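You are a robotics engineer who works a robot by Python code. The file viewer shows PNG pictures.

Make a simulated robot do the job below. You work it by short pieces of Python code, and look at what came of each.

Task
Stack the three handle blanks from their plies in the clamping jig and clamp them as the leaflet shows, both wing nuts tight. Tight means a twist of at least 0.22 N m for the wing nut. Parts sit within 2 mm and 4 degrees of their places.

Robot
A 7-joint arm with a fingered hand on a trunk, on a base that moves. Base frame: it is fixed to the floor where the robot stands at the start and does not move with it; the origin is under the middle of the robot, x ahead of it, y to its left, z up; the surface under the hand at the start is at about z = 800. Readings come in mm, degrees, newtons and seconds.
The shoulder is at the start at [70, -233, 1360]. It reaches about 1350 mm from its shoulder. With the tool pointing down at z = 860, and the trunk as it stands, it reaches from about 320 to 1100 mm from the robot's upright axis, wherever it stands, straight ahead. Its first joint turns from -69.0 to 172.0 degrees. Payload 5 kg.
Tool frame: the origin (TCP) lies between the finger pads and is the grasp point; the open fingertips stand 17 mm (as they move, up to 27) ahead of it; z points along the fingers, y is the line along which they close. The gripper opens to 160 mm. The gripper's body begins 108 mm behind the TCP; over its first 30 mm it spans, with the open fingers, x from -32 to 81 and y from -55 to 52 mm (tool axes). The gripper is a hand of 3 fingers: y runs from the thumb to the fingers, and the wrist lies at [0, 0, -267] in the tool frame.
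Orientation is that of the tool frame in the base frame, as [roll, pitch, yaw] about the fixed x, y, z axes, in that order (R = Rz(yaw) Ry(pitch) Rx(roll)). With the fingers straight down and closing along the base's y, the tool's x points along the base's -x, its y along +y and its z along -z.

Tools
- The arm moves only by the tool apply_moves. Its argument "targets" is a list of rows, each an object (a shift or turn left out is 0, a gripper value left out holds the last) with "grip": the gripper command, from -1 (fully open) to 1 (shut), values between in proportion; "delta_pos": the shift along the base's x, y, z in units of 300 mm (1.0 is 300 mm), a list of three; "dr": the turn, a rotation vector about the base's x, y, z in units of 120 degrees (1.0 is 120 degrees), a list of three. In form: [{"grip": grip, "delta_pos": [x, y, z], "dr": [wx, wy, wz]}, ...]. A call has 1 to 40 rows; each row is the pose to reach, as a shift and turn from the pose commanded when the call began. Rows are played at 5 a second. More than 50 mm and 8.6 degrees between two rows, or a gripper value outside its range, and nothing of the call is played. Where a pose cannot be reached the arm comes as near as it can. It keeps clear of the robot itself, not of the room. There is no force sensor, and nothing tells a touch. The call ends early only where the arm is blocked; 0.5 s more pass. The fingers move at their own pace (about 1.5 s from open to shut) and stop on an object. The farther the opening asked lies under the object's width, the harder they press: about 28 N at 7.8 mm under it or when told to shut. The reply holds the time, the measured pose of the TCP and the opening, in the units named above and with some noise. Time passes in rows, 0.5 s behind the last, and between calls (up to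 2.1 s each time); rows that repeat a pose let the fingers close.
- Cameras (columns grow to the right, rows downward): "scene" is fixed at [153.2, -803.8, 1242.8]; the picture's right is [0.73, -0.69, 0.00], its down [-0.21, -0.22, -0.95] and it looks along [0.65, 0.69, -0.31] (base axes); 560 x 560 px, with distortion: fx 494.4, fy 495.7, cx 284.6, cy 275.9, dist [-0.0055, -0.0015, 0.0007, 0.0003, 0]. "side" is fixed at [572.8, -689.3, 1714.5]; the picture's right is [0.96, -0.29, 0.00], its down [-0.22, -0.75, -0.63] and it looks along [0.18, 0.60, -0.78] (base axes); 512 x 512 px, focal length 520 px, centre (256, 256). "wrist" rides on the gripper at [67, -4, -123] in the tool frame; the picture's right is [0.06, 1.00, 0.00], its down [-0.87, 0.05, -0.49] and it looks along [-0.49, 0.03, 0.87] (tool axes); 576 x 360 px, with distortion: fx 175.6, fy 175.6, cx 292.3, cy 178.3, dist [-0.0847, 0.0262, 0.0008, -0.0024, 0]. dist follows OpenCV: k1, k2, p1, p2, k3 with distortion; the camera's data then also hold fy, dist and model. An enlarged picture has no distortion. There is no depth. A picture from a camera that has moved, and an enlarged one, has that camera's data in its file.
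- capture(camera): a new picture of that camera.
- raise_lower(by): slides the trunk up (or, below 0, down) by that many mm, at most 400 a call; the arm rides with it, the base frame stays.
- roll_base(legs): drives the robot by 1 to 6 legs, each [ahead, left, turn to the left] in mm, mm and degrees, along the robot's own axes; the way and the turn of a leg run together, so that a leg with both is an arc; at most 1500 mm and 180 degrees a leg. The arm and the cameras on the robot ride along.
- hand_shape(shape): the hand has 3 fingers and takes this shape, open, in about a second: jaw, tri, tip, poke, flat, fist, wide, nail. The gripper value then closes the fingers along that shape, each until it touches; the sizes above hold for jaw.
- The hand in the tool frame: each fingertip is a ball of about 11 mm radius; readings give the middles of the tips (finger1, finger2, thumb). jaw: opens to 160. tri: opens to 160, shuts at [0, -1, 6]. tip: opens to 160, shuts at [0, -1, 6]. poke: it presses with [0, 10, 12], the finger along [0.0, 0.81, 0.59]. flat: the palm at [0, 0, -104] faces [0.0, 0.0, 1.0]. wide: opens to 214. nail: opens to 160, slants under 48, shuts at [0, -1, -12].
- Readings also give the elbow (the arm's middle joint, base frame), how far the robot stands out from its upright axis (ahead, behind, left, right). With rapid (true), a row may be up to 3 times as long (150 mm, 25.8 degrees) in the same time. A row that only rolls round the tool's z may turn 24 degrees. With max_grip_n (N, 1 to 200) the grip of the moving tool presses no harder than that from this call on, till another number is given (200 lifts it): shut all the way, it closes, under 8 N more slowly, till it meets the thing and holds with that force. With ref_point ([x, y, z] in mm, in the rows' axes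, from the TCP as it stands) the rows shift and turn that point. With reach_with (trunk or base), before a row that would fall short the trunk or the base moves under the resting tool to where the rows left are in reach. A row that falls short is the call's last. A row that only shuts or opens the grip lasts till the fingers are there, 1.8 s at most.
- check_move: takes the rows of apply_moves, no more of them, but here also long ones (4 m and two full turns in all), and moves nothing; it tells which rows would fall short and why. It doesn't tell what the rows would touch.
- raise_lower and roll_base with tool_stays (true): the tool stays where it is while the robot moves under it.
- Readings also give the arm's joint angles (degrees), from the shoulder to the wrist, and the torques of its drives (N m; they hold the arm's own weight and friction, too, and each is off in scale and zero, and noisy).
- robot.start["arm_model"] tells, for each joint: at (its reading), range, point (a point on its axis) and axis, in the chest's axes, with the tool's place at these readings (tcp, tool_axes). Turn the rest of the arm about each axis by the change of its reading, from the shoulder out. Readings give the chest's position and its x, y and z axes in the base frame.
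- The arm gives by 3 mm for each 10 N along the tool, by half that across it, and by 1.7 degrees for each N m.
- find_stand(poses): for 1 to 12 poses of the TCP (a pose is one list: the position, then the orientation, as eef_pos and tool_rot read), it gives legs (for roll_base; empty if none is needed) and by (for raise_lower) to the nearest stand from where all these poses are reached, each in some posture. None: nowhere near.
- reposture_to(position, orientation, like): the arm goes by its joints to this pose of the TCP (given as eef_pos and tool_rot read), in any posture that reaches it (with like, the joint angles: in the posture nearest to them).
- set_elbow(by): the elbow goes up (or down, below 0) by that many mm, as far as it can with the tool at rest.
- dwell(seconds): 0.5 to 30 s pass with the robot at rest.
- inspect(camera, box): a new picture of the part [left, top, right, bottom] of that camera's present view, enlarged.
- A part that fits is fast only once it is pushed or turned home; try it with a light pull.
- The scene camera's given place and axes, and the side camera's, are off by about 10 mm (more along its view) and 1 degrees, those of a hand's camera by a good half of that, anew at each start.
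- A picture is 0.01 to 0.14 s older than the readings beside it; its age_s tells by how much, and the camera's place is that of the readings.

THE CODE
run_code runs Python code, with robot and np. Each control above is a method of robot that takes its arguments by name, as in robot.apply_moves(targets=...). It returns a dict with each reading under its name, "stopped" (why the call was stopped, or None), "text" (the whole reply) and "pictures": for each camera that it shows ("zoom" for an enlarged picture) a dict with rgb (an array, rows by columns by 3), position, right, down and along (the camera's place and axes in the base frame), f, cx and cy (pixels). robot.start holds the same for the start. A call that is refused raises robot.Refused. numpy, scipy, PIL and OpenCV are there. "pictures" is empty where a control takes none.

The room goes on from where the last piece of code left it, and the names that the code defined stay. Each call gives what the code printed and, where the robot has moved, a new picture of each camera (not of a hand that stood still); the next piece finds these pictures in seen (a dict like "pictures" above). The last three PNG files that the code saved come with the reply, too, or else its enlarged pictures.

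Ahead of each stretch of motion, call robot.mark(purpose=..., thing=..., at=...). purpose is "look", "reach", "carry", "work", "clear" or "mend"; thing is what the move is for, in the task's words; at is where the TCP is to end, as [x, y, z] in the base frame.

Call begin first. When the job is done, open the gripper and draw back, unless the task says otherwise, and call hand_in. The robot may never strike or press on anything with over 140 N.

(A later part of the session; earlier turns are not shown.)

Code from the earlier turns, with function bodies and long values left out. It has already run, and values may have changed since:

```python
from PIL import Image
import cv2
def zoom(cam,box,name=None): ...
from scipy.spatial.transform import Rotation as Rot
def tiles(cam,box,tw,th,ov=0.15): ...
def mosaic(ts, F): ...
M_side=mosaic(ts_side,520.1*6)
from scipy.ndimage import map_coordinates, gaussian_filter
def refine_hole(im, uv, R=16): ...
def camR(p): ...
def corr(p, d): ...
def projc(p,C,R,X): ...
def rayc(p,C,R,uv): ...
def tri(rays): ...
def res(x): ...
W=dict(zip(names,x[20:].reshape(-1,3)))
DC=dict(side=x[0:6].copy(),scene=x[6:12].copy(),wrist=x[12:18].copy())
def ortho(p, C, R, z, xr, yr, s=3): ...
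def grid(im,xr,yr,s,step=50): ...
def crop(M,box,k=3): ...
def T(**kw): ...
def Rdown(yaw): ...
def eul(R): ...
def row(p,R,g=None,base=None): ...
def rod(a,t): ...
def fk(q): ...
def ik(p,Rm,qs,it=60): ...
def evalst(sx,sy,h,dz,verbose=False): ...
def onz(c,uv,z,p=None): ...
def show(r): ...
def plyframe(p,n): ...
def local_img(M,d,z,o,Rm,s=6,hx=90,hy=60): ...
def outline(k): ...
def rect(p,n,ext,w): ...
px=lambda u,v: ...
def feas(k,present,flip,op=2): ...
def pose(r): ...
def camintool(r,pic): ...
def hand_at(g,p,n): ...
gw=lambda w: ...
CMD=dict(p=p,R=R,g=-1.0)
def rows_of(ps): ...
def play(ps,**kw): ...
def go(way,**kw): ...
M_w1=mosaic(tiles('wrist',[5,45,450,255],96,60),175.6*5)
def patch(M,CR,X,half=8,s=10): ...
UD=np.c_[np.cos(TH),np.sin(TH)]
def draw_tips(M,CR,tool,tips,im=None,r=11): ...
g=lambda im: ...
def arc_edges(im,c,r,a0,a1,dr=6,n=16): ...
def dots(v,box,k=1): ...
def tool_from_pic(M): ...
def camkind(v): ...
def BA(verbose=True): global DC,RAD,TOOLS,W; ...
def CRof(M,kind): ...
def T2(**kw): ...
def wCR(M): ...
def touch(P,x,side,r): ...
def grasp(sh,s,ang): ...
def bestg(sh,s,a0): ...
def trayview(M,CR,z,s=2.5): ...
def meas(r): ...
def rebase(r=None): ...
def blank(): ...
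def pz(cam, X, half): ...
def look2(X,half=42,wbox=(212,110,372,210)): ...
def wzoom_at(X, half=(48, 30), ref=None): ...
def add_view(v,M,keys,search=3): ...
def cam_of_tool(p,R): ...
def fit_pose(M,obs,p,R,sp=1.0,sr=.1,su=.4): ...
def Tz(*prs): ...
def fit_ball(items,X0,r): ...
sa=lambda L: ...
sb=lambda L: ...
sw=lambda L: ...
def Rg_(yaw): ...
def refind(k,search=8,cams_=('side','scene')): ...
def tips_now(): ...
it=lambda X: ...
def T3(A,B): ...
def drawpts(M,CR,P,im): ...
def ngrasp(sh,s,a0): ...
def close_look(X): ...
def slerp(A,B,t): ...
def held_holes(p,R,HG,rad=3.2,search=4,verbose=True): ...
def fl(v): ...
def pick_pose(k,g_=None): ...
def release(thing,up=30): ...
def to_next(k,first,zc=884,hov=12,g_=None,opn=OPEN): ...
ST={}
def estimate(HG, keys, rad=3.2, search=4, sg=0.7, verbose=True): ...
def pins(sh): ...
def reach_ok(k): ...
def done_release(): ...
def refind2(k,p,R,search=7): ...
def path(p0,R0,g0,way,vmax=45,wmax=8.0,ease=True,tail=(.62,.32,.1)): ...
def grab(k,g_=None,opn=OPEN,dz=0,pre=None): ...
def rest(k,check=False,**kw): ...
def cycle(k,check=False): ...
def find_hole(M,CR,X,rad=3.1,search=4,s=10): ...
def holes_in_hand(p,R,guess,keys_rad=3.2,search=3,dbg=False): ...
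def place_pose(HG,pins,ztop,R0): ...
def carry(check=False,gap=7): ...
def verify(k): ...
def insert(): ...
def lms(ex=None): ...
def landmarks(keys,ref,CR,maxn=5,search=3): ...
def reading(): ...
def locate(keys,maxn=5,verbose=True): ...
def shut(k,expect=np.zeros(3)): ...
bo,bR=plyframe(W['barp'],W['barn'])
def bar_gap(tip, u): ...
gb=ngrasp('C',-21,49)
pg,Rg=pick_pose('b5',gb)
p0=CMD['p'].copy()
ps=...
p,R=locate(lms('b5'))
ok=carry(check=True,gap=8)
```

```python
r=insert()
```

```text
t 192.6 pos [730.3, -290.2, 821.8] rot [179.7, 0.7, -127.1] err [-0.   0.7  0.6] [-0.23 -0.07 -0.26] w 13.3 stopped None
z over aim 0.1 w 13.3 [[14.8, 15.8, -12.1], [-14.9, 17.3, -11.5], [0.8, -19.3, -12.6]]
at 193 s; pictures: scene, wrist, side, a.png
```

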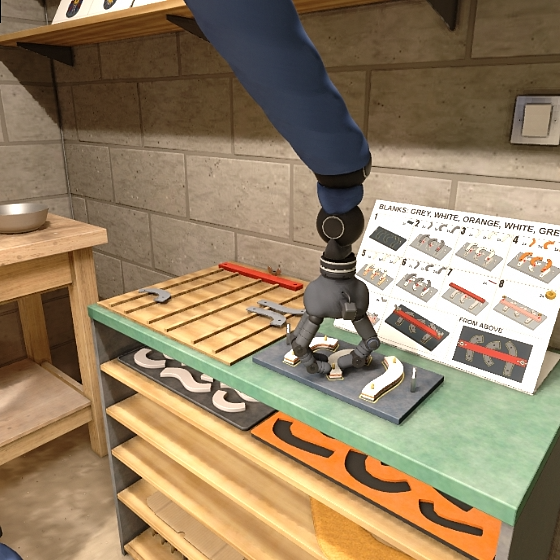

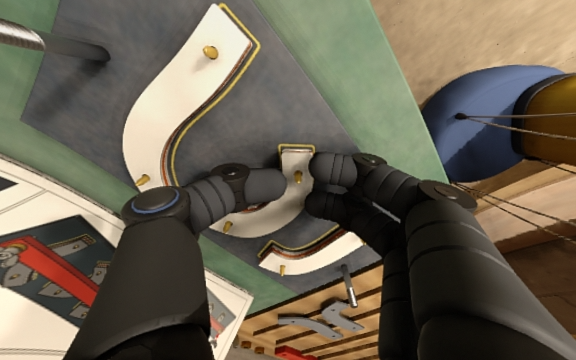

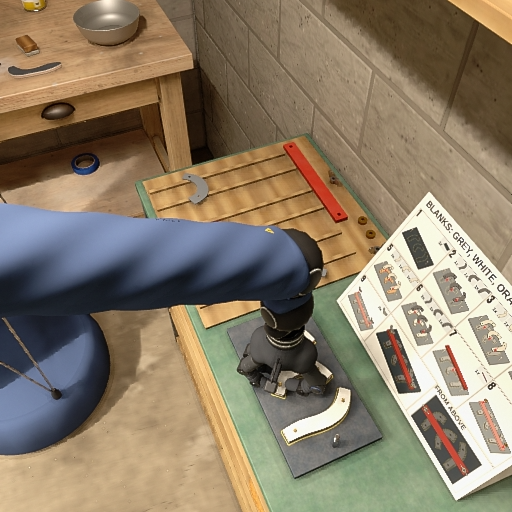

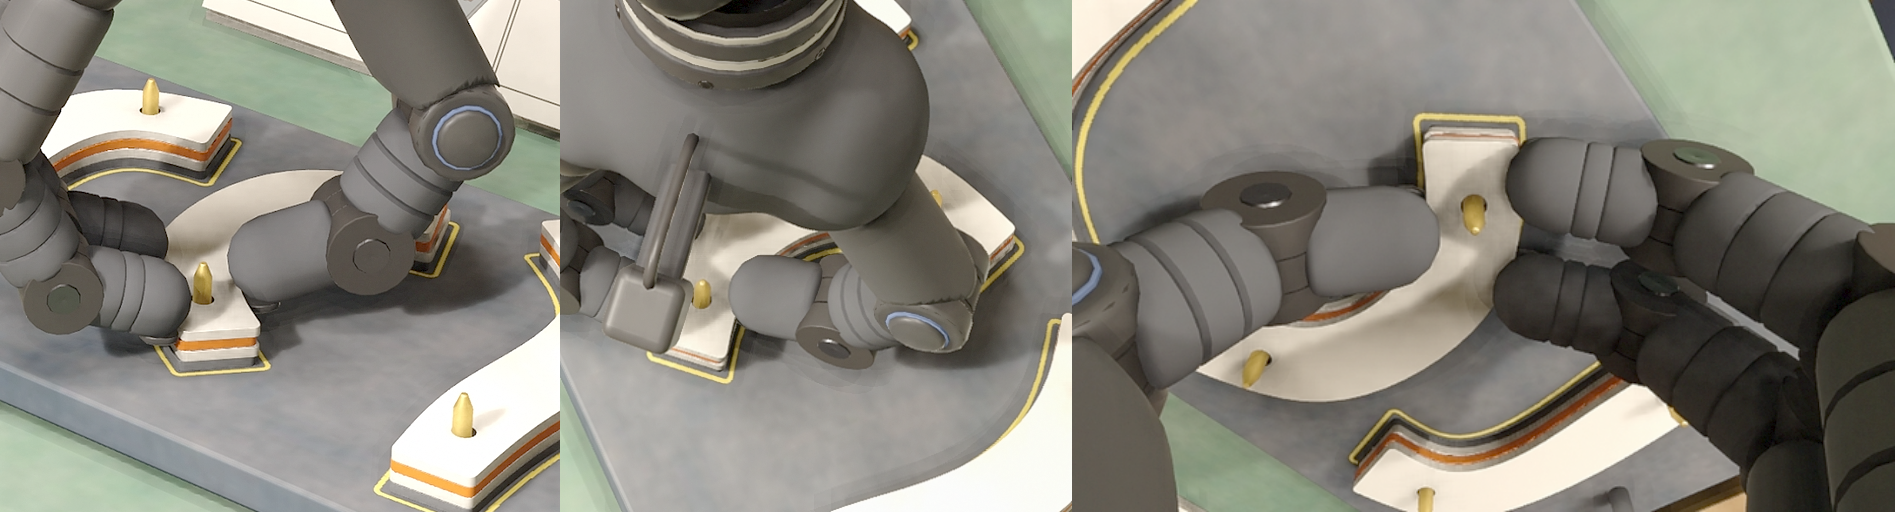

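```python
cycle('c2')
```

```text
t 193.8 pos [729.4, -292.4, 821.3] rot [179.6, 0.7, -127.1] err [-0.9 -1.5  0.1] [-0.17  0.01 -0.26] w 25.6 stopped None
t 198.5 pos [708.3, 273.8, 828.3] rot [178.5, 0.1, 94.8] err [1.2 0.2 1.4] [-0.12  0.29 -0.04] w 26.1 stopped None
seen ['c2p', 'c2n', 'a3p', 'a4p', 'a3n'] pose [707.26 274.85 826.38] [178.5, 0.1, 94.8] vs reading [-0.9  0.9 -0.4] res 0.42
hover off [ 0.2  1.2 -0.5]
t 199.6 pos [707.4, 271.7, 814.9] rot [178.0, -0.2, 94.8] err [ 0.3 -1.9  0. ] [ 0.22 -0.18 -0.04] w 26.1 stopped None
seen ['a3p', 'a4p', 'a3n', 'a4n'] pose [707.13 272.1  814.52] [178.0, -0.3, 94.8] vs reading [-0.5  0.6 -0.5] res 0.21
at bottom [ 0.  -1.5 -0.4]
t 200.5 pos [707.5, 271.8, 814.9] rot [178.0, -0.2, 94.8] err [ 0.4 -1.8  0. ] [ 0.22 -0.18 -0.04] w 18.2 stopped None
tips [[15.7, 18.0, -12.7], [-13.7, 19.8, -12.7], [-0.3, -22.8, -13.1]]
seen ['a3p', 'a4p', 'a3n', 'a4n'] pose [707.3  272.25 814.42] [178.0, -0.3, 94.8] vs reading [-0.5  0.7 -0.5] res 0.18
   {'wrist': [-0.3, -1.6], 'side': [-0.6, -0.3]}   {'wrist': [1.3, -1.4], 'side': [1.2, -0.2], 'scene': [1.4, 0.0]} dz [1.  0.5]
in hand [[40.5, -19.4, -5.8], [-36.1, -16.6, -5.6]] [2, 3]
t 205.5 pos [767.1, -273.8, 840.4] rot [178.0, 0.2, -176.3] err [ 0.1 -2.9 -0.7] [ 0.03 -0.11 -0.14] w 17.6 stopped None
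est: landmarks 2 holes [['wrist', 'side', 'scene'], ['wrist']] slip [[-0.3, -0.2, 1.9], [-0.3, 0.1, 0.9]] vs reading [-0.7 -1.2  1.1] worst 1.5
est: landmarks 2 holes [['wrist', 'side', 'scene'], ['wrist']] slip [[-0.0, -0.0, 0.1], [-0.0, -0.0, 0.0]] vs reading [-0.7 -1.2  1.1] worst 1.5
holes - pins [[-0.5, -2.5, 7.8], [-0.9, -2.4, 8.9]] w 17.6
t 206.4 pos [766.1, -272.0, 836.6] rot [177.8, -0.7, -176.4] err [-0.6  0.3 -0.9] [ 0.18 -0.01 -0.08] w 17.6 stopped None
est: landmarks 2 holes [['wrist', 'side', 'scene'], ['wrist']] slip [[-0.0, -0.0, 0.0], [-0.0, -0.0, 0.0]] vs reading [-0.4 -0.7  1.1] worst 1.4
holes - pins [[-0.0, -0.2, 4.6], [-0.4, -0.2, 4.7]] w 17.6
t 207.6 pos [767.4, -271.3, 825.5] rot [177.9, -0.7, -176.3] err [0.8 1.3 0.9] [-0.08 -0.02  0.01] w 17.7 stopped None
z over aim 0.5 w 17.7 [[15.7, 18.0, -12.7], [-13.7, 19.8, -12.7], [-0.3, -22.8, -13.1]]
at 208 s; pictures: scene, wrist, side, a.png
```

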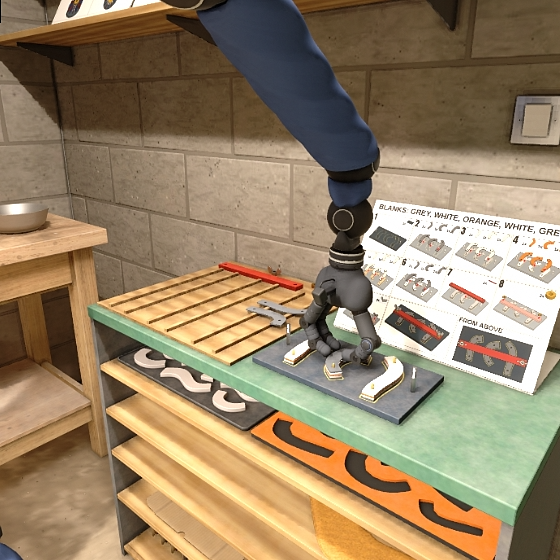

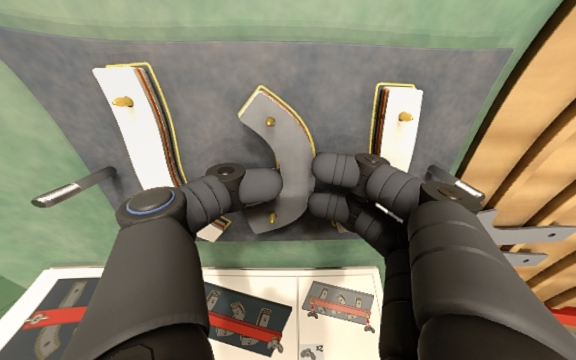

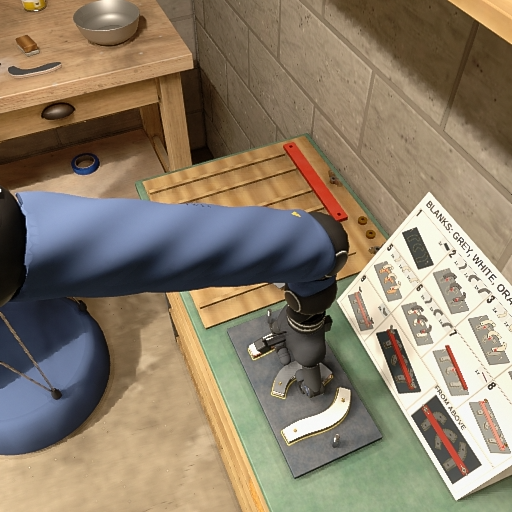

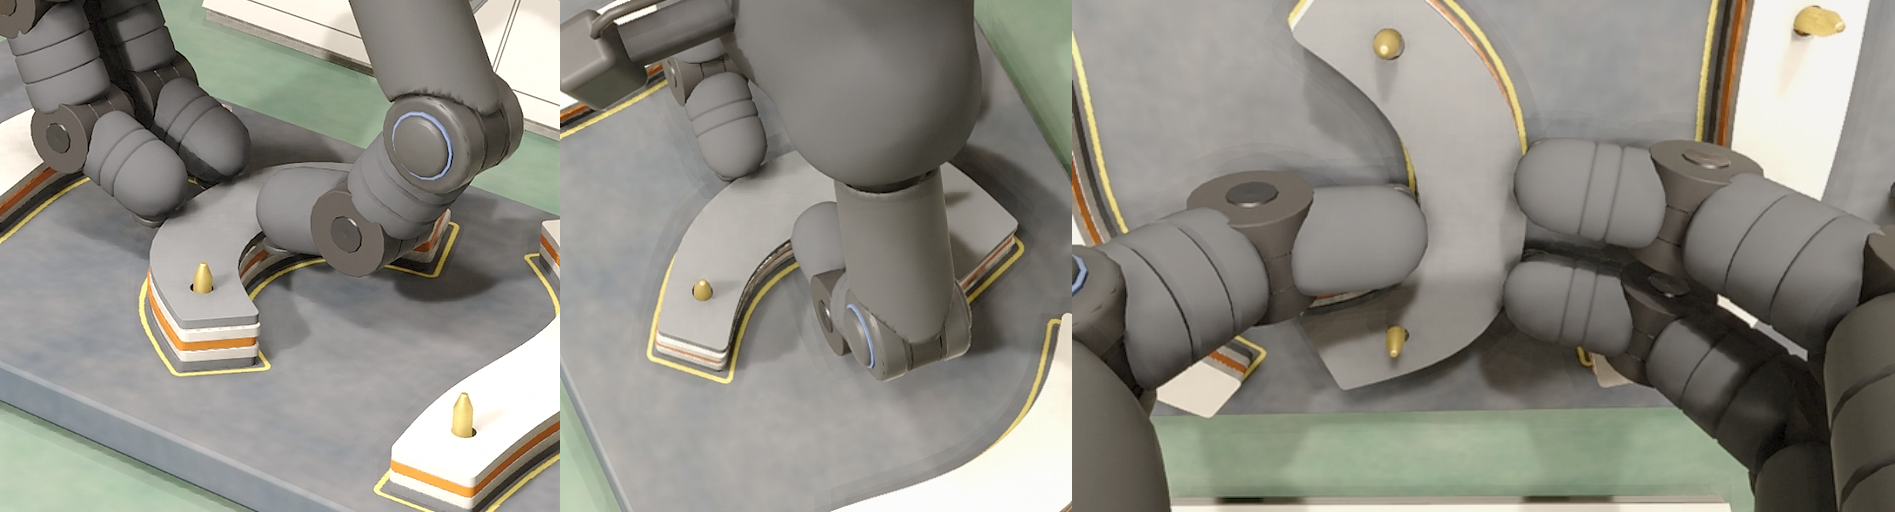

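```python
gj=ngrasp('J',-32,15)
done_release(); to_next('a3',None,g_=gj,opn=24); rest('a3',g_=gj,opn=24)
```

```text
t 208.7 pos [766.0, -271.1, 824.6] rot [177.8, -0.8, -176.3] err [-0.6  1.5 -0. ] [0.02 0.08 0.  ] w 25.9 stopped None
t 211.7 pos [811.8, 14.6, 829.1] rot [178.4, -0.1, 106.2] err [ 0.3 -0.1  2.2] [ 0.04  0.22 -0.05] w 24.4 stopped None
seen ['a3p', 'a3n', 'a4n', 'barn', 'w2'] pose [811.02  14.87 828.1 ] [178.3, -0.2, 106.2] vs reading [-0.8  0.5 -0.6] res 0.19
hover off [-0.4  0.2  1.2]
t 212.8 pos [811.9, 14.9, 815.1] rot [178.2, -0.3, 106.2] err [0.4 0.2 0.2] [ 0.29  0.08 -0.05] w 24.4 stopped None
seen ['a3n', 'a4n', 'barn', 'w2'] pose [811.56  15.61 814.46] [178.2, -0.2, 106.2] vs reading [-0.1  0.4 -0.6] res 0.4
at bottom [ 0.1  0.9 -0.4]
t 213.8 pos [812.0, 15.1, 815.1] rot [178.4, -0.2, 106.1] err [0.5 0.4 0.2] [ 0.14  0.25 -0.15] w 16.7 stopped None
tips [[14.5, 17.8, -11.7], [-15.3, 18.0, -12.0], [0.3, -22.7, -13.0]]
seen ['a4n', 'barn', 'w2'] pose [811.59  15.97 814.61] [178.3, -0.2, 106.2] vs reading [-0.2  0.6 -0.4] res 0.34
   {'wrist': [-1.9, -0.4], 'side': [-2.0, -0.3]}   {'wrist': [0.4, -0.5], 'side': [0.4, -0.4], 'scene': [0.3, -0.5]} dz [0.1 0. ]
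in hand [[9.2, -0.4, -4.2], [-75.9, -23.4, -5.1]] [2, 3]
t 218.0 pos [721.5, -202.6, 841.6] rot [178.1, -0.3, -165.4] err [ 0.2  1.7 -0.3] [ 0.18  0.23 -0.17] w 16.6 stopped None
est: landmarks 1 holes [['wrist', 'side', 'scene'], ['wrist', 'side']] slip [[0.1, 0.0, -0.2], [0.1, 0.1, 1.0]] vs reading [-0.3 -0.4  0.3] worst 0.8
holes - pins [[0.2, 2.5, 10.3], [0.3, 2.5, 8.8]] w 16.6
t 218.6 pos [723.1, -206.5, 836.2] rot [178.6, 0.6, -165.3] err [ 1.6 -0.8 -0.6] [-0.25 -0.01 -0.02] w 16.6 stopped None
est: landmarks 1 holes [['wrist', 'side', 'scene'], ['wrist', 'side']] slip [[-0.1, 0.0, 0.1], [-0.0, 0.0, 0.1]] vs reading [-1.5 -0.   0. ] worst 1.9
holes - pins [[0.8, 0.7, 4.2], [0.9, 0.7, 4.3]] w 16.6
t 219.9 pos [722.0, -207.2, 823.8] rot [178.6, 0.7, -165.3] err [ 0.6 -1.1 -0.2] [ 0.01 -0.1  -0.04] w 16.6 stopped None
z over aim -0.3 w 16.6 [[14.5, 17.8, -11.7], [-14.6, 19.8, -12.0], [0.3, -21.0, -12.6]]
at 220 s; pictures: scene, wrist, side, a.png
```

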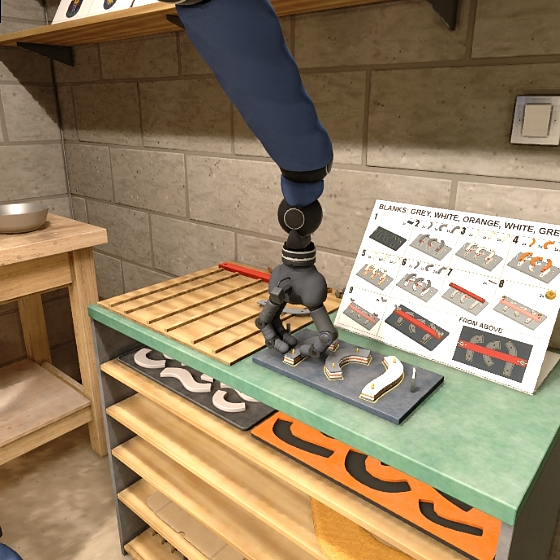

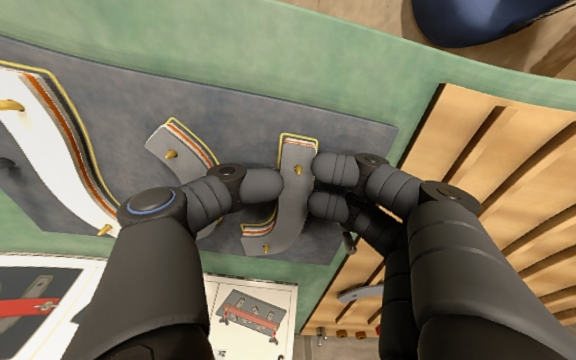

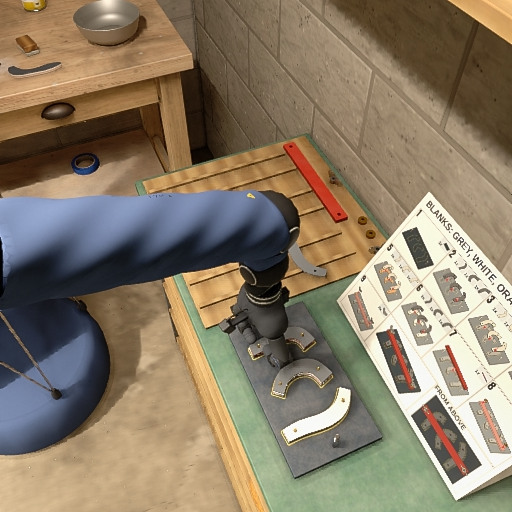

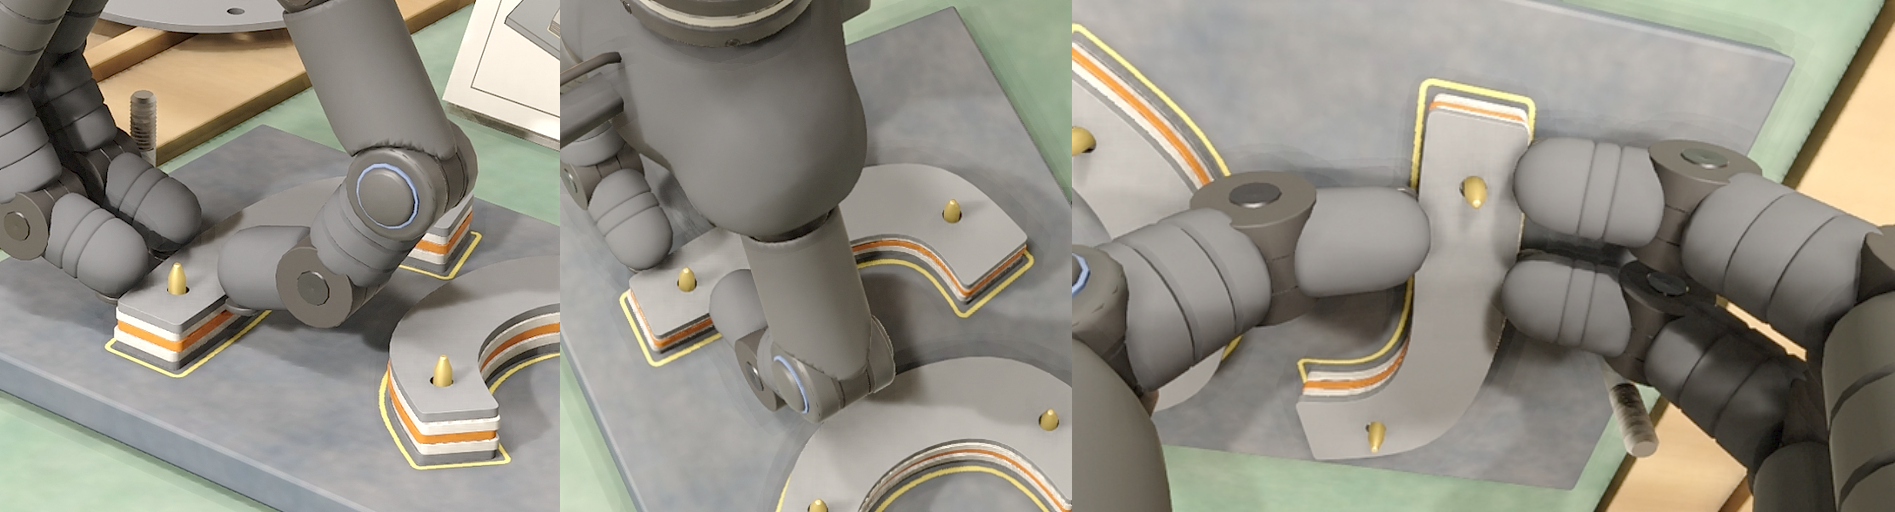

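```python
verify('a4'); cycle('a4')
```

```text
a4 off [[[0.1, 0.0]], [[-0.0, -0.0], [-0.0, -0.0]]]
t 221.1 pos [722.0, -206.8, 824.1] rot [178.6, 0.6, -165.3] err [ 0.6 -0.7  0.1] [-0.02 -0.01 -0.04] w 26.1 stopped None
t 224.8 pos [859.7, 15.0, 827.1] rot [178.1, 0.2, 92.9] err [ 0.9 -0.6  0.2] [-0.19 -0.11  0.14] w 26.2 stopped None
seen ['a4p', 'a4n', 'barn', 'w2'] pose [859.13  15.44 826.56] [178.1, 0.2, 92.8] vs reading [-0.3  1.2 -0.5] res 0.18
hover off [ 0.3 -0.1 -0.3]
t 225.8 pos [860.6, 13.6, 814.7] rot [178.1, -0.1, 92.8] err [ 1.8 -2.  -0.2] [ 0.1  -0.1   0.04] w 26.2 stopped None
seen ['a4p', 'a4n', 'barn', 'w2'] pose [858.09  15.44 814.89] [178.0, 0.1, 92.8] vs reading [-0.9  0.9  0.4] res 0.35
at bottom [-0.7 -0.1 -0. ]
t 226.8 pos [860.8, 13.6, 814.6] rot [178.2, 0.0, 92.8] err [ 2.  -2.  -0.3] [ 0.   -0.    0.04] w 18.2 stopped None
tips [[15.6, 17.9, -12.2], [-14.8, 19.1, -11.8], [0.0, -21.2, -12.7]]
seen ['barn', 'w2'] pose [857.99  15.41 815.06] [178.1, 0.1, 92.9] vs reading [-1.2  1.   0.6] res 0.24
   {'wrist': [-1.7, -0.8], 'side': [-1.4, 0.1]}   {'wrist': [-0.9, -1.1], 'side': [-0.8, 0.2], 'scene': [-0.1, 0.7]} dz [0.7 0.6]
in hand [[23.2, -1.7, -4.5], [-77.7, 20.8, -3.5]] [2, 3]
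t 230.9 pos [749.1, -378.7, 842.4] rot [178.4, 0.0, -177.7] err [ 0.8 -0.8  0.7] [-0.32  0.12 -0.12] w 16.8 stopped None
est: landmarks 0 holes [['wrist', 'side', 'scene'], ['wrist', 'side', 'scene']] slip [[0.2, 1.7, 0.0], [0.2, 1.8, 2.9]] vs reading [-0.6 -1.4 -0.2] worst 1.7
est: landmarks 0 holes [['wrist', 'side', 'scene'], ['wrist', 'side', 'scene']] slip [[-0.0, -0.0, -0.0], [-0.1, 0.0, -0.0]] vs reading [-0.6 -1.4 -0.2] worst 1.7
holes - pins [[-0.7, 0.9, 9.9], [-0.7, 0.9, 6.8]] w 16.8
t 232.2 pos [748.5, -378.6, 826.1] rot [177.8, 1.6, -177.7] err [-0.2  2.8  1.7] [ 0.22  0.16 -0.  ] w 17.1 stopped None
z over aim 1.7 w 17.1 [[15.4, 18.8, -11.6], [-14.9, 19.2, -10.8], [-0.3, -20.6, -14.0]]
at 232 s; pictures: scene, wrist, side, a.png
```

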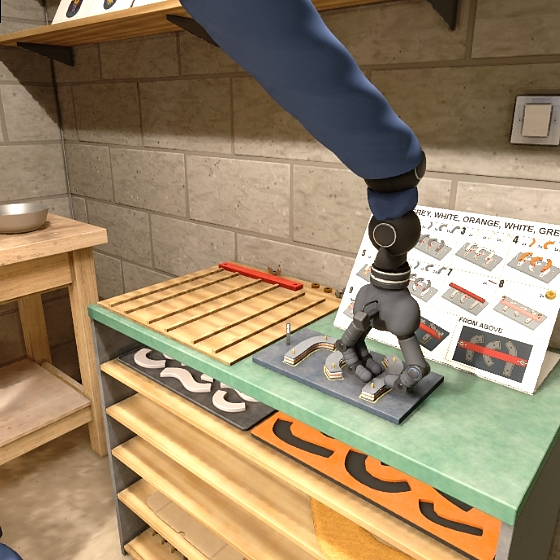

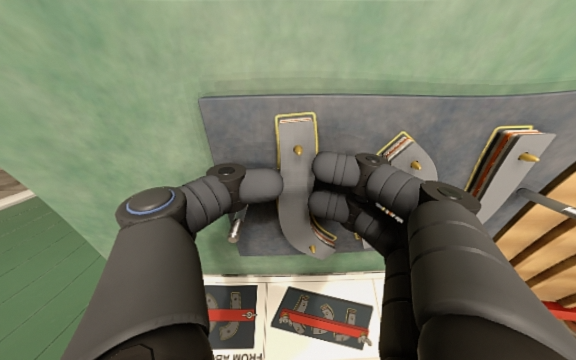

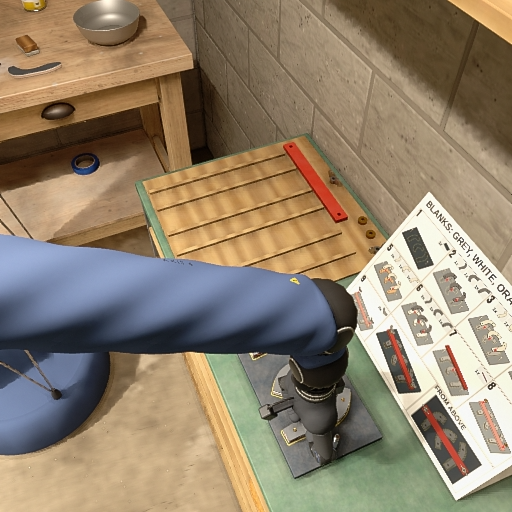

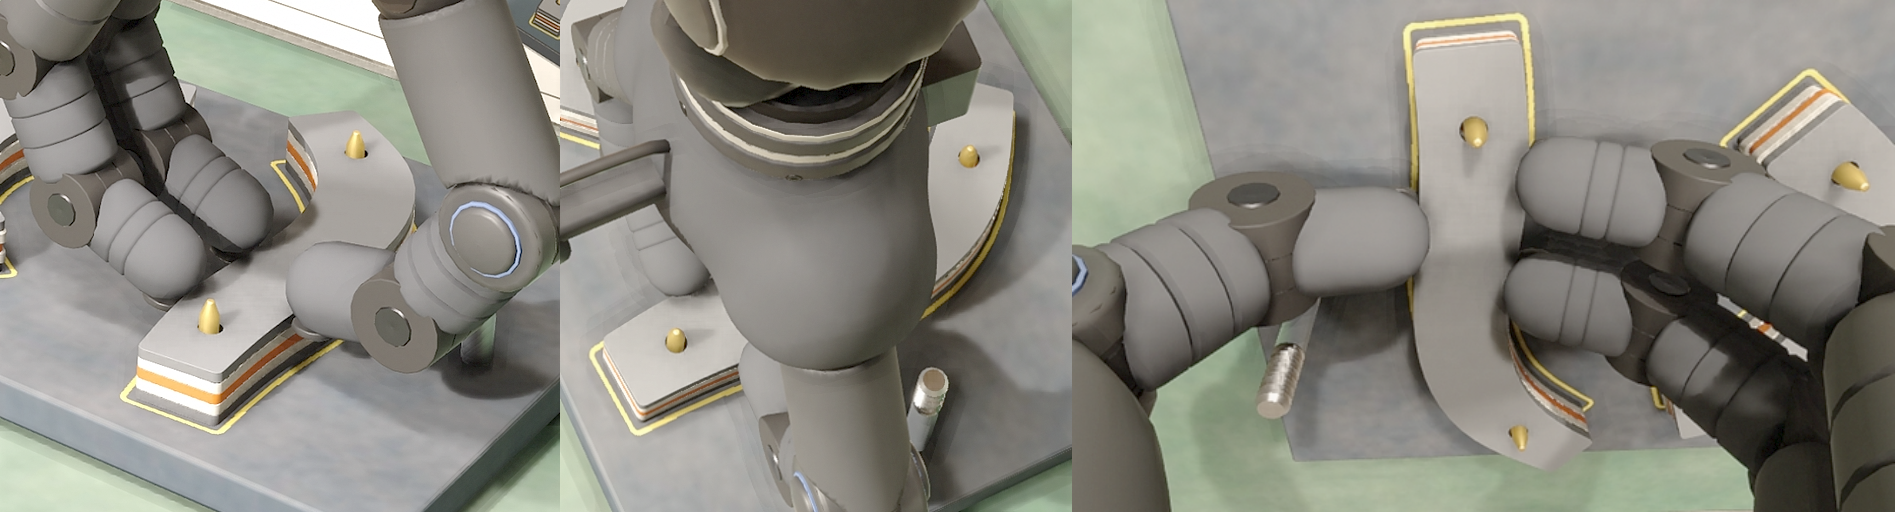

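```python
A=pz('scene',W['n1'],20);B=pz('side',W['n1'],22);A2=pz('scene',W['n2'],20);B2=pz('side',W['n2'],22)
Image.fromarray(g(np.vstack([np.hstack([A['rgb'][24:536],B['rgb']]),np.hstack([A2['rgb'][24:536],B2['rgb']])]))).save('a.png')
Image.fromarray(g(np.hstack([crop(M_w1,(1540,960,1780,1120),3),crop(M_w1,(1120,960,1360,1120),3)]))).save('b.png')
for uv in((919,92),(983,71),(1308,521),(1234,543)):
    C,R=corr(M_side,DC['side']); d=rayc(M_side,C,R,uv); X=C+d*(819.6-C[2])/d[2]; print(((X[:2]-bo)@bR).round(1))
```

```text
[-147.5  -16.9]
[-149.7   15.6]
[151.2  15. ]
[150.4 -17.3]
at 232 s; pictures: a.png, b.png
```

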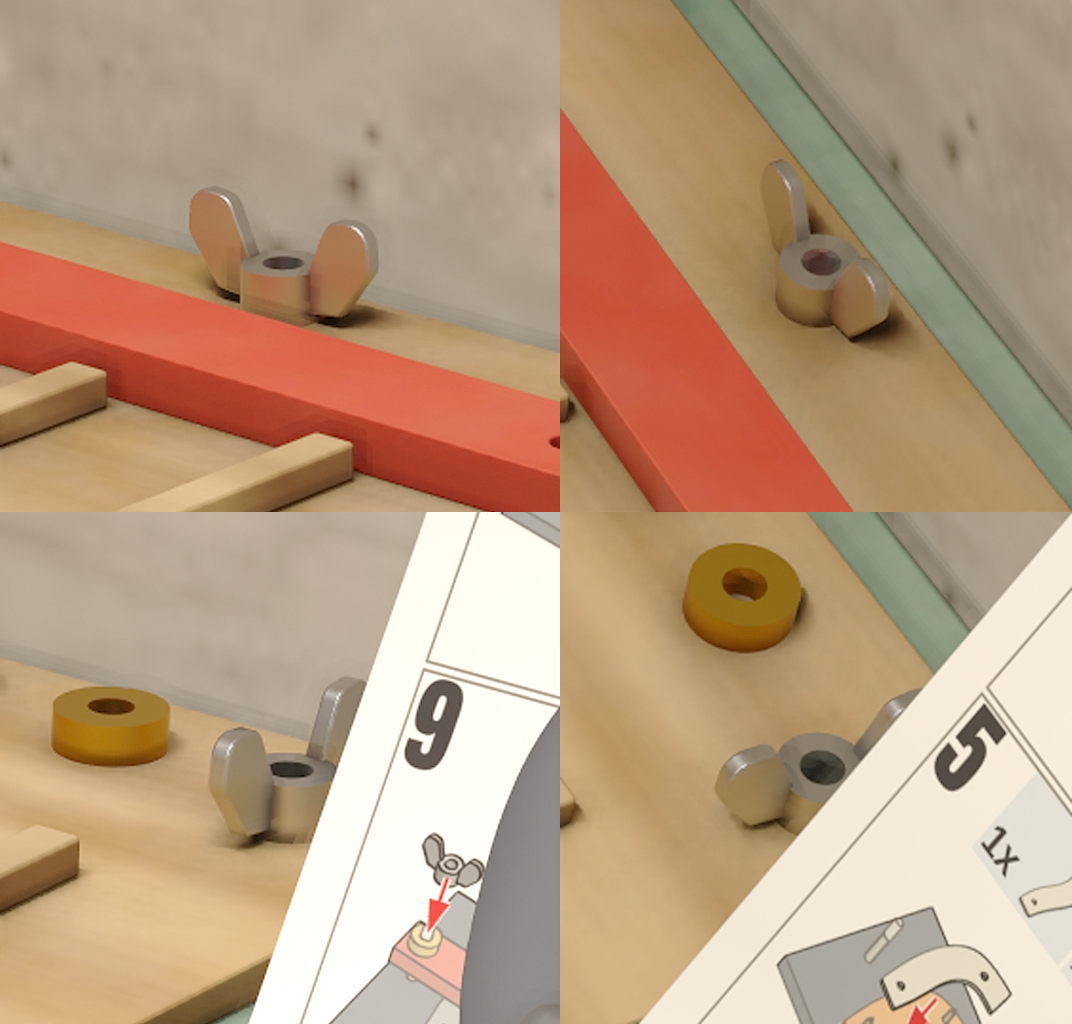

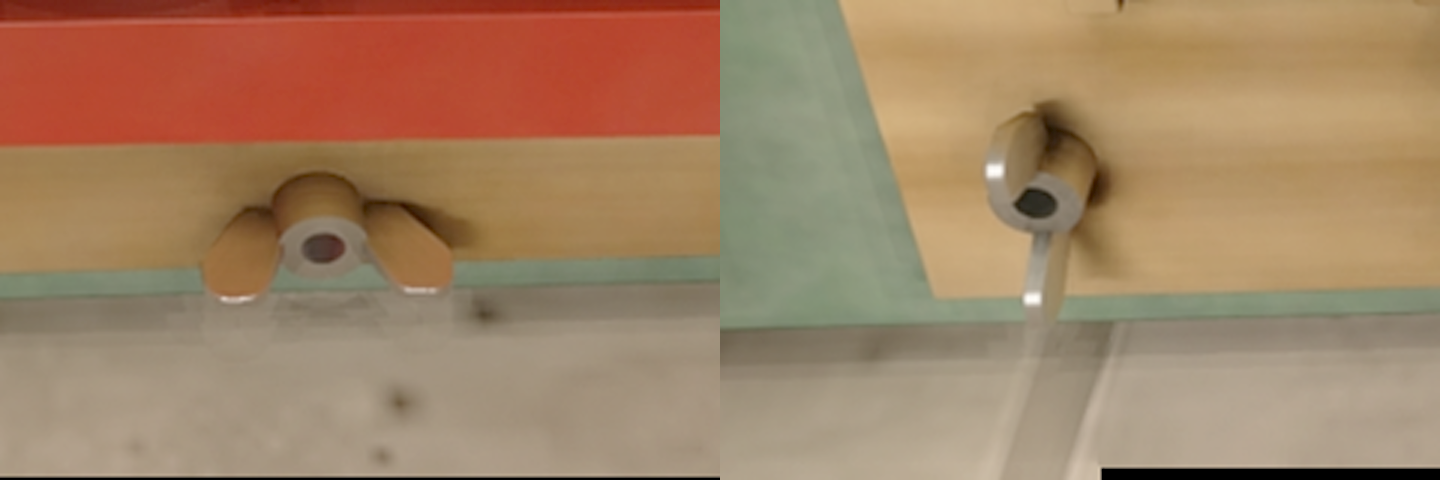

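```python
def Tm(*prs):
    return tri([(CR[0],rayc(M,*CR,uv)) for M,CR,uv in prs])
sc_=lambda M:(M,corr(M,DC['scene'])); sd_=lambda M:(M,corr(M,DC['side'])); w1_=(M_w1,cam_of_tool(*TOOLS['w1']))
wa=Tm((*sc_(A),(213,189+24)),(*sd_(B),(220,162)),(*w1_,(1540+422/3,960+291/3)))
wb=Tm((*sc_(A),(354,223+24)),(*sd_(B),(305,262)),(*w1_,(1540+235/3,960+299/3)))
wc=Tm((*sc_(A2),(236,731-512+24)),(*sd_(B2),(182,757-512)),(*w1_,(1120+275/3,960+172/3)))
wd=Tm((*sc_(A2),(346,680-512+24)),(*w1_,(1120+313/3,960+299/3)))
for n,x1,x2 in(('n1',wa,wb),('n2',wc,wd)):
    print(n,W[n].round(1),(x1-W[n]).round(1),(x2-W[n]).round(1),'dir',np.degrees(np.arctan2(*(x1-x2)[1::-1])).round(1))
# wing outline in its own plane (nut 1, scene view)
d=(wa-wb)*[1,1,0]; d/=np.linalg.norm(d); nrm=np.array([d[1],-d[0],0])
a_,z_=np.meshgrid(np.arange(-30,30,.1),np.arange(838,803,-.1)); P=W['n1']*[1,1,0]-1.5*nrm+a_.ravel()[:,None]*d+np.c_[0*z_.ravel(),0*z_.ravel(),z_.ravel()]
uv=projc(A,*corr(A,DC['scene']),P).reshape(a_.shape+(2,)).astype(np.float32); im=g(cv2.remap(A['rgb'],uv[...,0],uv[...,1],cv2.INTER_CUBIC))
for x in range(-25,30,5): cv2.line(im,((x+30)*10,0),((x+30)*10,8),(0,255,255),1); cv2.putText(im,str(x),((x+30)*10-10,20),0,.4,(0,0,0),1)
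for z in range(805,838,5): cv2.line(im,(0,(838-z)*10),(8,(838-z)*10),(0,255,255),1); cv2.putText(im,str(z),(10,(838-z)*10+4),0,.4,(0,0,0),1)
Image.fromarray(im).save('a.png')
print('nut1 in bar frame',((W['n1'][:2]-bo)@bR).round(1),((wa[:2]-bo)@bR).round(1))
```

```text
n1 [1030.8  200.3  818.6] [-4.  17.3 13.2] [  2.2 -17.6  12.7] dir 100.1
n2 [1039.1  -43.7  818.1] [-20.2  -2.6  12.8] [14.9  1.3 12.4] dir -173.6
nut1 in bar frame [19.3 46.3] [ 1.7 44.1]
at 232 s; pictures: a.png
```

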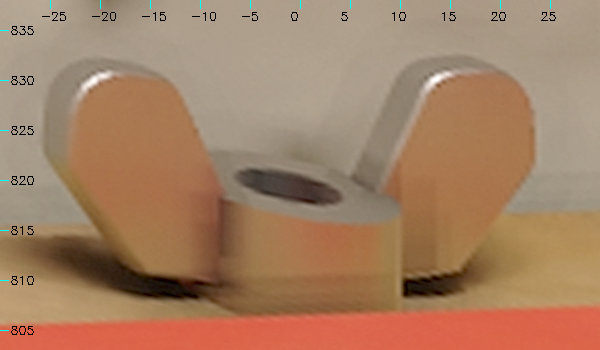

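```python
done_release()
ub=bR[:,1]; yawb=np.degrees(np.arctan2(ub[1],ub[0]))+90
pg=np.r_[bo+bR@[-33,0],805.8]; Rg=Rdown(yawb)*Rot.from_euler('x',-1,degrees=True); print(pg,yawb)
def travel(pg,Rg,gend,thing,zc=884,hov=20,zmid=856,g0=None,up=22):
    p0,R0=CMD['p'].copy(),CMD['R']; g0=CMD['g'] if g0 is None else g0
    d=(pg-p0)[:2]; u=d/np.linalg.norm(d)
    way=[(p0+[0,0,up],R0,g0),(np.r_[p0[:2]+u*12,max(zc-10,p0[2]+up+12)],slerp(R0,Rg,.02),g0),(np.r_[p0[:2]+d*.5,max(zc+4,p0[2]+up+18)],slerp(R0,Rg,.52),(g0+gend)/2),
         (np.r_[pg[:2]-u*6,max(zmid,pg[2]+hov+20)],Rg,gend),(pg+[0,0,hov],Rg,gend)]
    ps=path(p0,R0,g0,way,vmax=42,wmax=8.2)
    robot.mark(purpose='reach',thing=thing,at=fl(pg))
    return play(ps)
r=travel(pg,Rg,gw(41),'clamp bar',hov=24); show(r)
p,R=locate(['barp','barn','w1','w2','n1']); print(p-CMD['p']); CMD.update(p=p,R=R)
a=pz('scene',np.array([767,-288,825.]),75);b=pz('side',np.array([767,-288,825.]),85)
Image.fromarray(np.hstack([a['rgb'][24:536],b['rgb']])).save('a.png')
```

```text
t 233.5 pos [748.0, -379.0, 825.9] rot [177.8, 1.6, -177.7] err [-0.7  2.4  1.5] [ 0.22  0.16 -0.  ] w 27.2 stopped None
[979.30432034 247.45781405 805.8       ] 96.06078483691053
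t 237.9 pos [980.7, 250.7, 829.6] rot [178.6, -0.1, 96.3] err [ 1.4  3.2 -0.2] [ 0.14 -0.39  0.24] w 39.4 stopped None
{'stopped': None, 'time': 237.9, 'eef_pos': [980.7, 250.7, 829.6], 'tool_rot': [178.6, -0.1, 96.3], 'width': 39.4, 'fingertips': [[14.6, 31.3, -11.7], [-15.7, 31.5, -11.0], [-0.4, -32.3, -12.7]], 'joint angles': [76.4, 15.2, -99.0, 55.1, -70.9, -4.6, 124.6], 'joint torques': [60.44, 0.22, 15.95, 1.17, 0.24, -0.54, 0.06]}
seen ['n1', 'barn', 'w2'] pose [979.86 252.01 830.62] [178.6, -0.1, 96.3] vs reading [-0.1  1.7  0.6] res 0.16
[0.55630848 4.54940126 0.81838951]
at 238 s; pictures: scene, wrist, side, a.png
```

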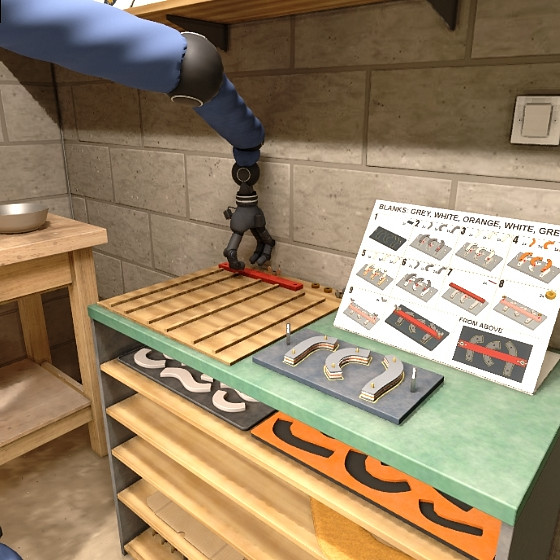

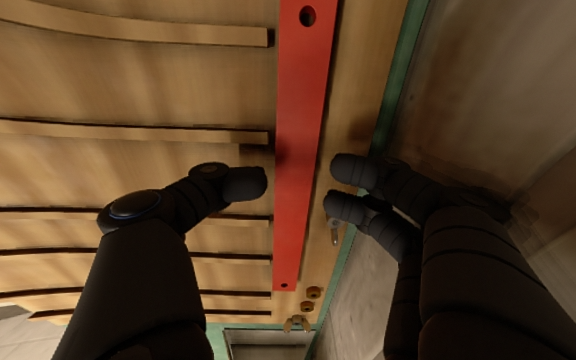

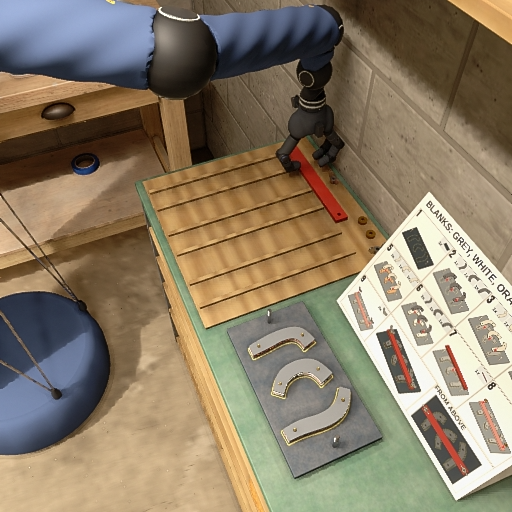

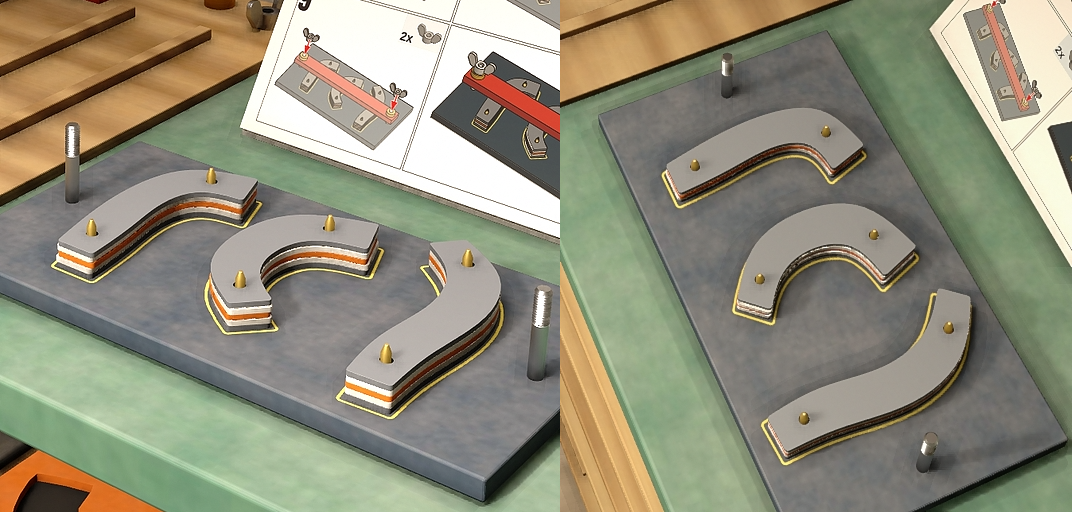

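```python
MJ_scene=mosaic(tiles('scene',[270,312,430,412],93,93),494.4*6); MJ_side=mosaic(tiles('side',[238,300,365,460],85,85),520.1*6)
Image.fromarray(MJ_scene['rgb']).save('a.png')
def cyl_fit(X0,rad,zs,Ms):
    # axis of an upright cylinder from its side edges
    rays=[]
    for M,CR in Ms:
        d=(X0-CR[0])*[1,1,0]; d/=np.linalg.norm(d); n=np.array([-d[1],d[0],0]); t=np.arange(-rad-3,rad+3,.05)
        P=np.array([[X0*[1,1,0]+[0,0,z]+n*a for a in t] for z in zs]); uv=projc(M,*CR,P.reshape(-1,3)).reshape(len(zs),-1,2).astype(np.float32)
        im=cv2.remap(M['rgb'].astype(np.float32),uv[...,0],uv[...,1],cv2.INTER_CUBIC); gr=np.linalg.norm(np.gradient(gaussian_filter(np.log(im+20),(0,2,0)),axis=1),axis=2).mean(0)
        l=t[np.argmax(gr*(np.abs(t+rad)<1.3))]; r_=t[np.argmax(gr*(np.abs(t-rad)<1.3))]; print('  edges',round(l,2),round(r_,2))
        rays.append((n[:2],n[:2]@X0[:2]+(l+r_)/2))
    return np.linalg.lstsq(np.array([a for a,b in rays]),np.array([b for a,b in rays]),rcond=None)[0]
Ms=[(MJ_scene,corr(MJ_scene,DC['scene'])),(MJ_side,corr(MJ_side,DC['side'])),(M_w1,cam_of_tool(*TOOLS['w1']))]
for k in('sL','sR'):
    xy=cyl_fit(W[k],4,np.arange(820,838,1.),Ms); print(k,W[k].round(2),xy.round(2))
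ims=[]
for k in('sL','sR'):
    for M,CR in Ms[:2]:
        im=M['rgb'].copy(); P=np.vstack([np.c_[W[k][:2]+UD*r_,np.full(60,z)] for r_,z in((3.0,858.3),(4,857.3),(4,813.9))]); uv=projc(M,*CR,P); c0=projc(M,*CR,W[k]-[0,0,22])[0].astype(int)
        l,t=max(c0[0]-40,0),max(c0[1]-90,0); sub=cv2.resize(np.pad(im,((0,200),(0,200),(0,0)))[t:t+180,l:l+80],None,fx=3,fy=3,interpolation=cv2.INTER_CUBIC)
        for q in uv[::3]: cv2.circle(sub,(int((q[0]-l+.5)*3),int((q[1]-t+.5)*3)),1,(0,255,0),-1)
        ims.append(sub)
Image.fromarray(np.hstack(ims)).save('b.png')
```

```text
edges -3.8 3.95
  edges -3.4 3.75
  edges -3.8 3.6
sL [ 751.04 -153.61  858.27] [ 750.9  -153.61]
  edges -4.0 3.4
  edges -4.1 3.2
  edges -3.65 3.7
sR [ 783.52 -422.31  858.25] [ 783.69 -422.65]
at 238 s; pictures: a.png, b.png
```

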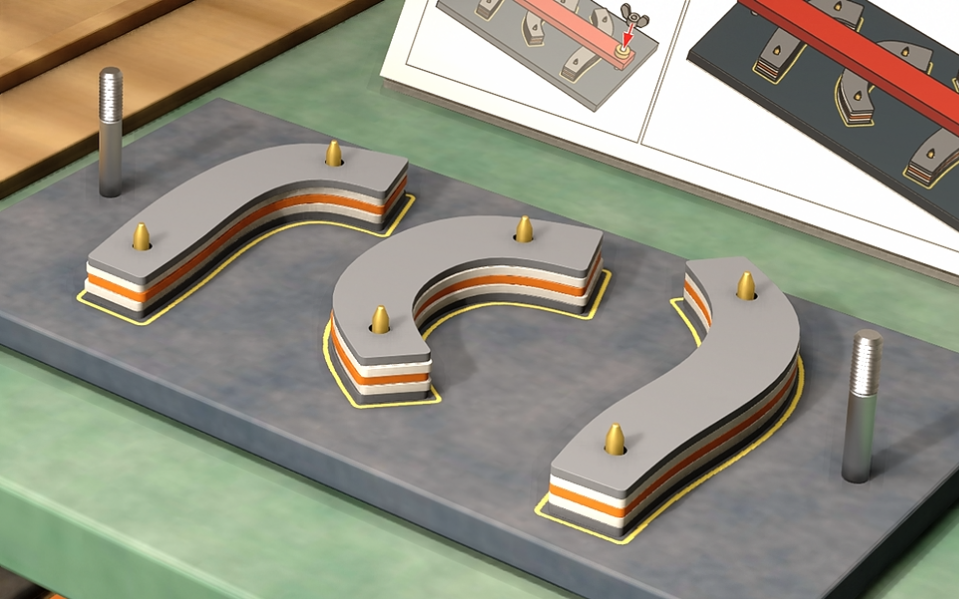

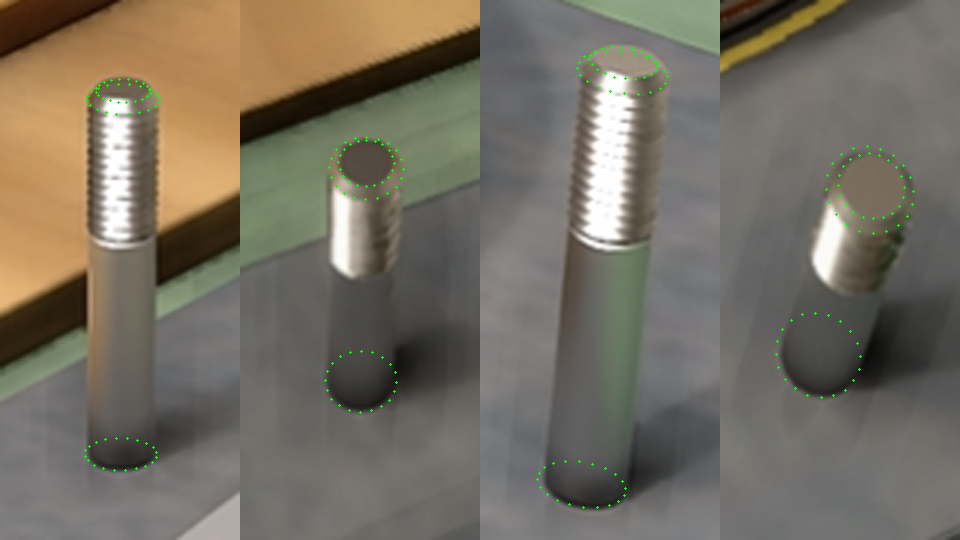

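```python
W['sL'][:2]=[750.95,-153.6]; W['sR'][:2]=[783.7,-422.6]
pg=np.r_[bo+bR@[-34,0],805.2]
robot.mark(purpose='reach',thing='clamp bar',at=fl(pg))
r=play([(np.r_[pg[:2],z],Rg,gw(41)) for z in(827,818,810,806.5,805.2)]); show(r)
p,R=locate(['barp','barn','w1','w2','n1']); print(p-CMD['p'])
_=look2(p+[10,-15,10],wbox=(200,110,400,270))
```

```text
t 239.3 pos [979.1, 244.7, 807.0] rot [179.1, 0.1, 95.9] err [-0.1 -3.8  1.8] [-0.11  0.09 -0.16] w 40.1 stopped None
{'stopped': None, 'time': 239.3, 'eef_pos': [979.1, 244.7, 807.0], 'tool_rot': [179.1, 0.1, 95.9], 'width': 40.1, 'fingertips': [[14.7, 30.8, -12.2], [-14.5, 31.5, -11.6], [0.1, -32.5, -13.8]], 'joint angles': [75.0, 14.4, -99.3, 52.4, -69.9, -4.7, 123.4], 'joint torques': [54.53, -0.25, 15.0, 0.77, 0.07, -0.14, 0.12]}
seen ['barn', 'w2'] pose [979.03 245.53 806.34] [179.0, 0.2, 95.9] vs reading [-0.2  0.9 -0. ] res 0.37
[-0.17224354 -2.92244994  1.13956453]
at 239 s; pictures: scene, wrist, side, a.png
```

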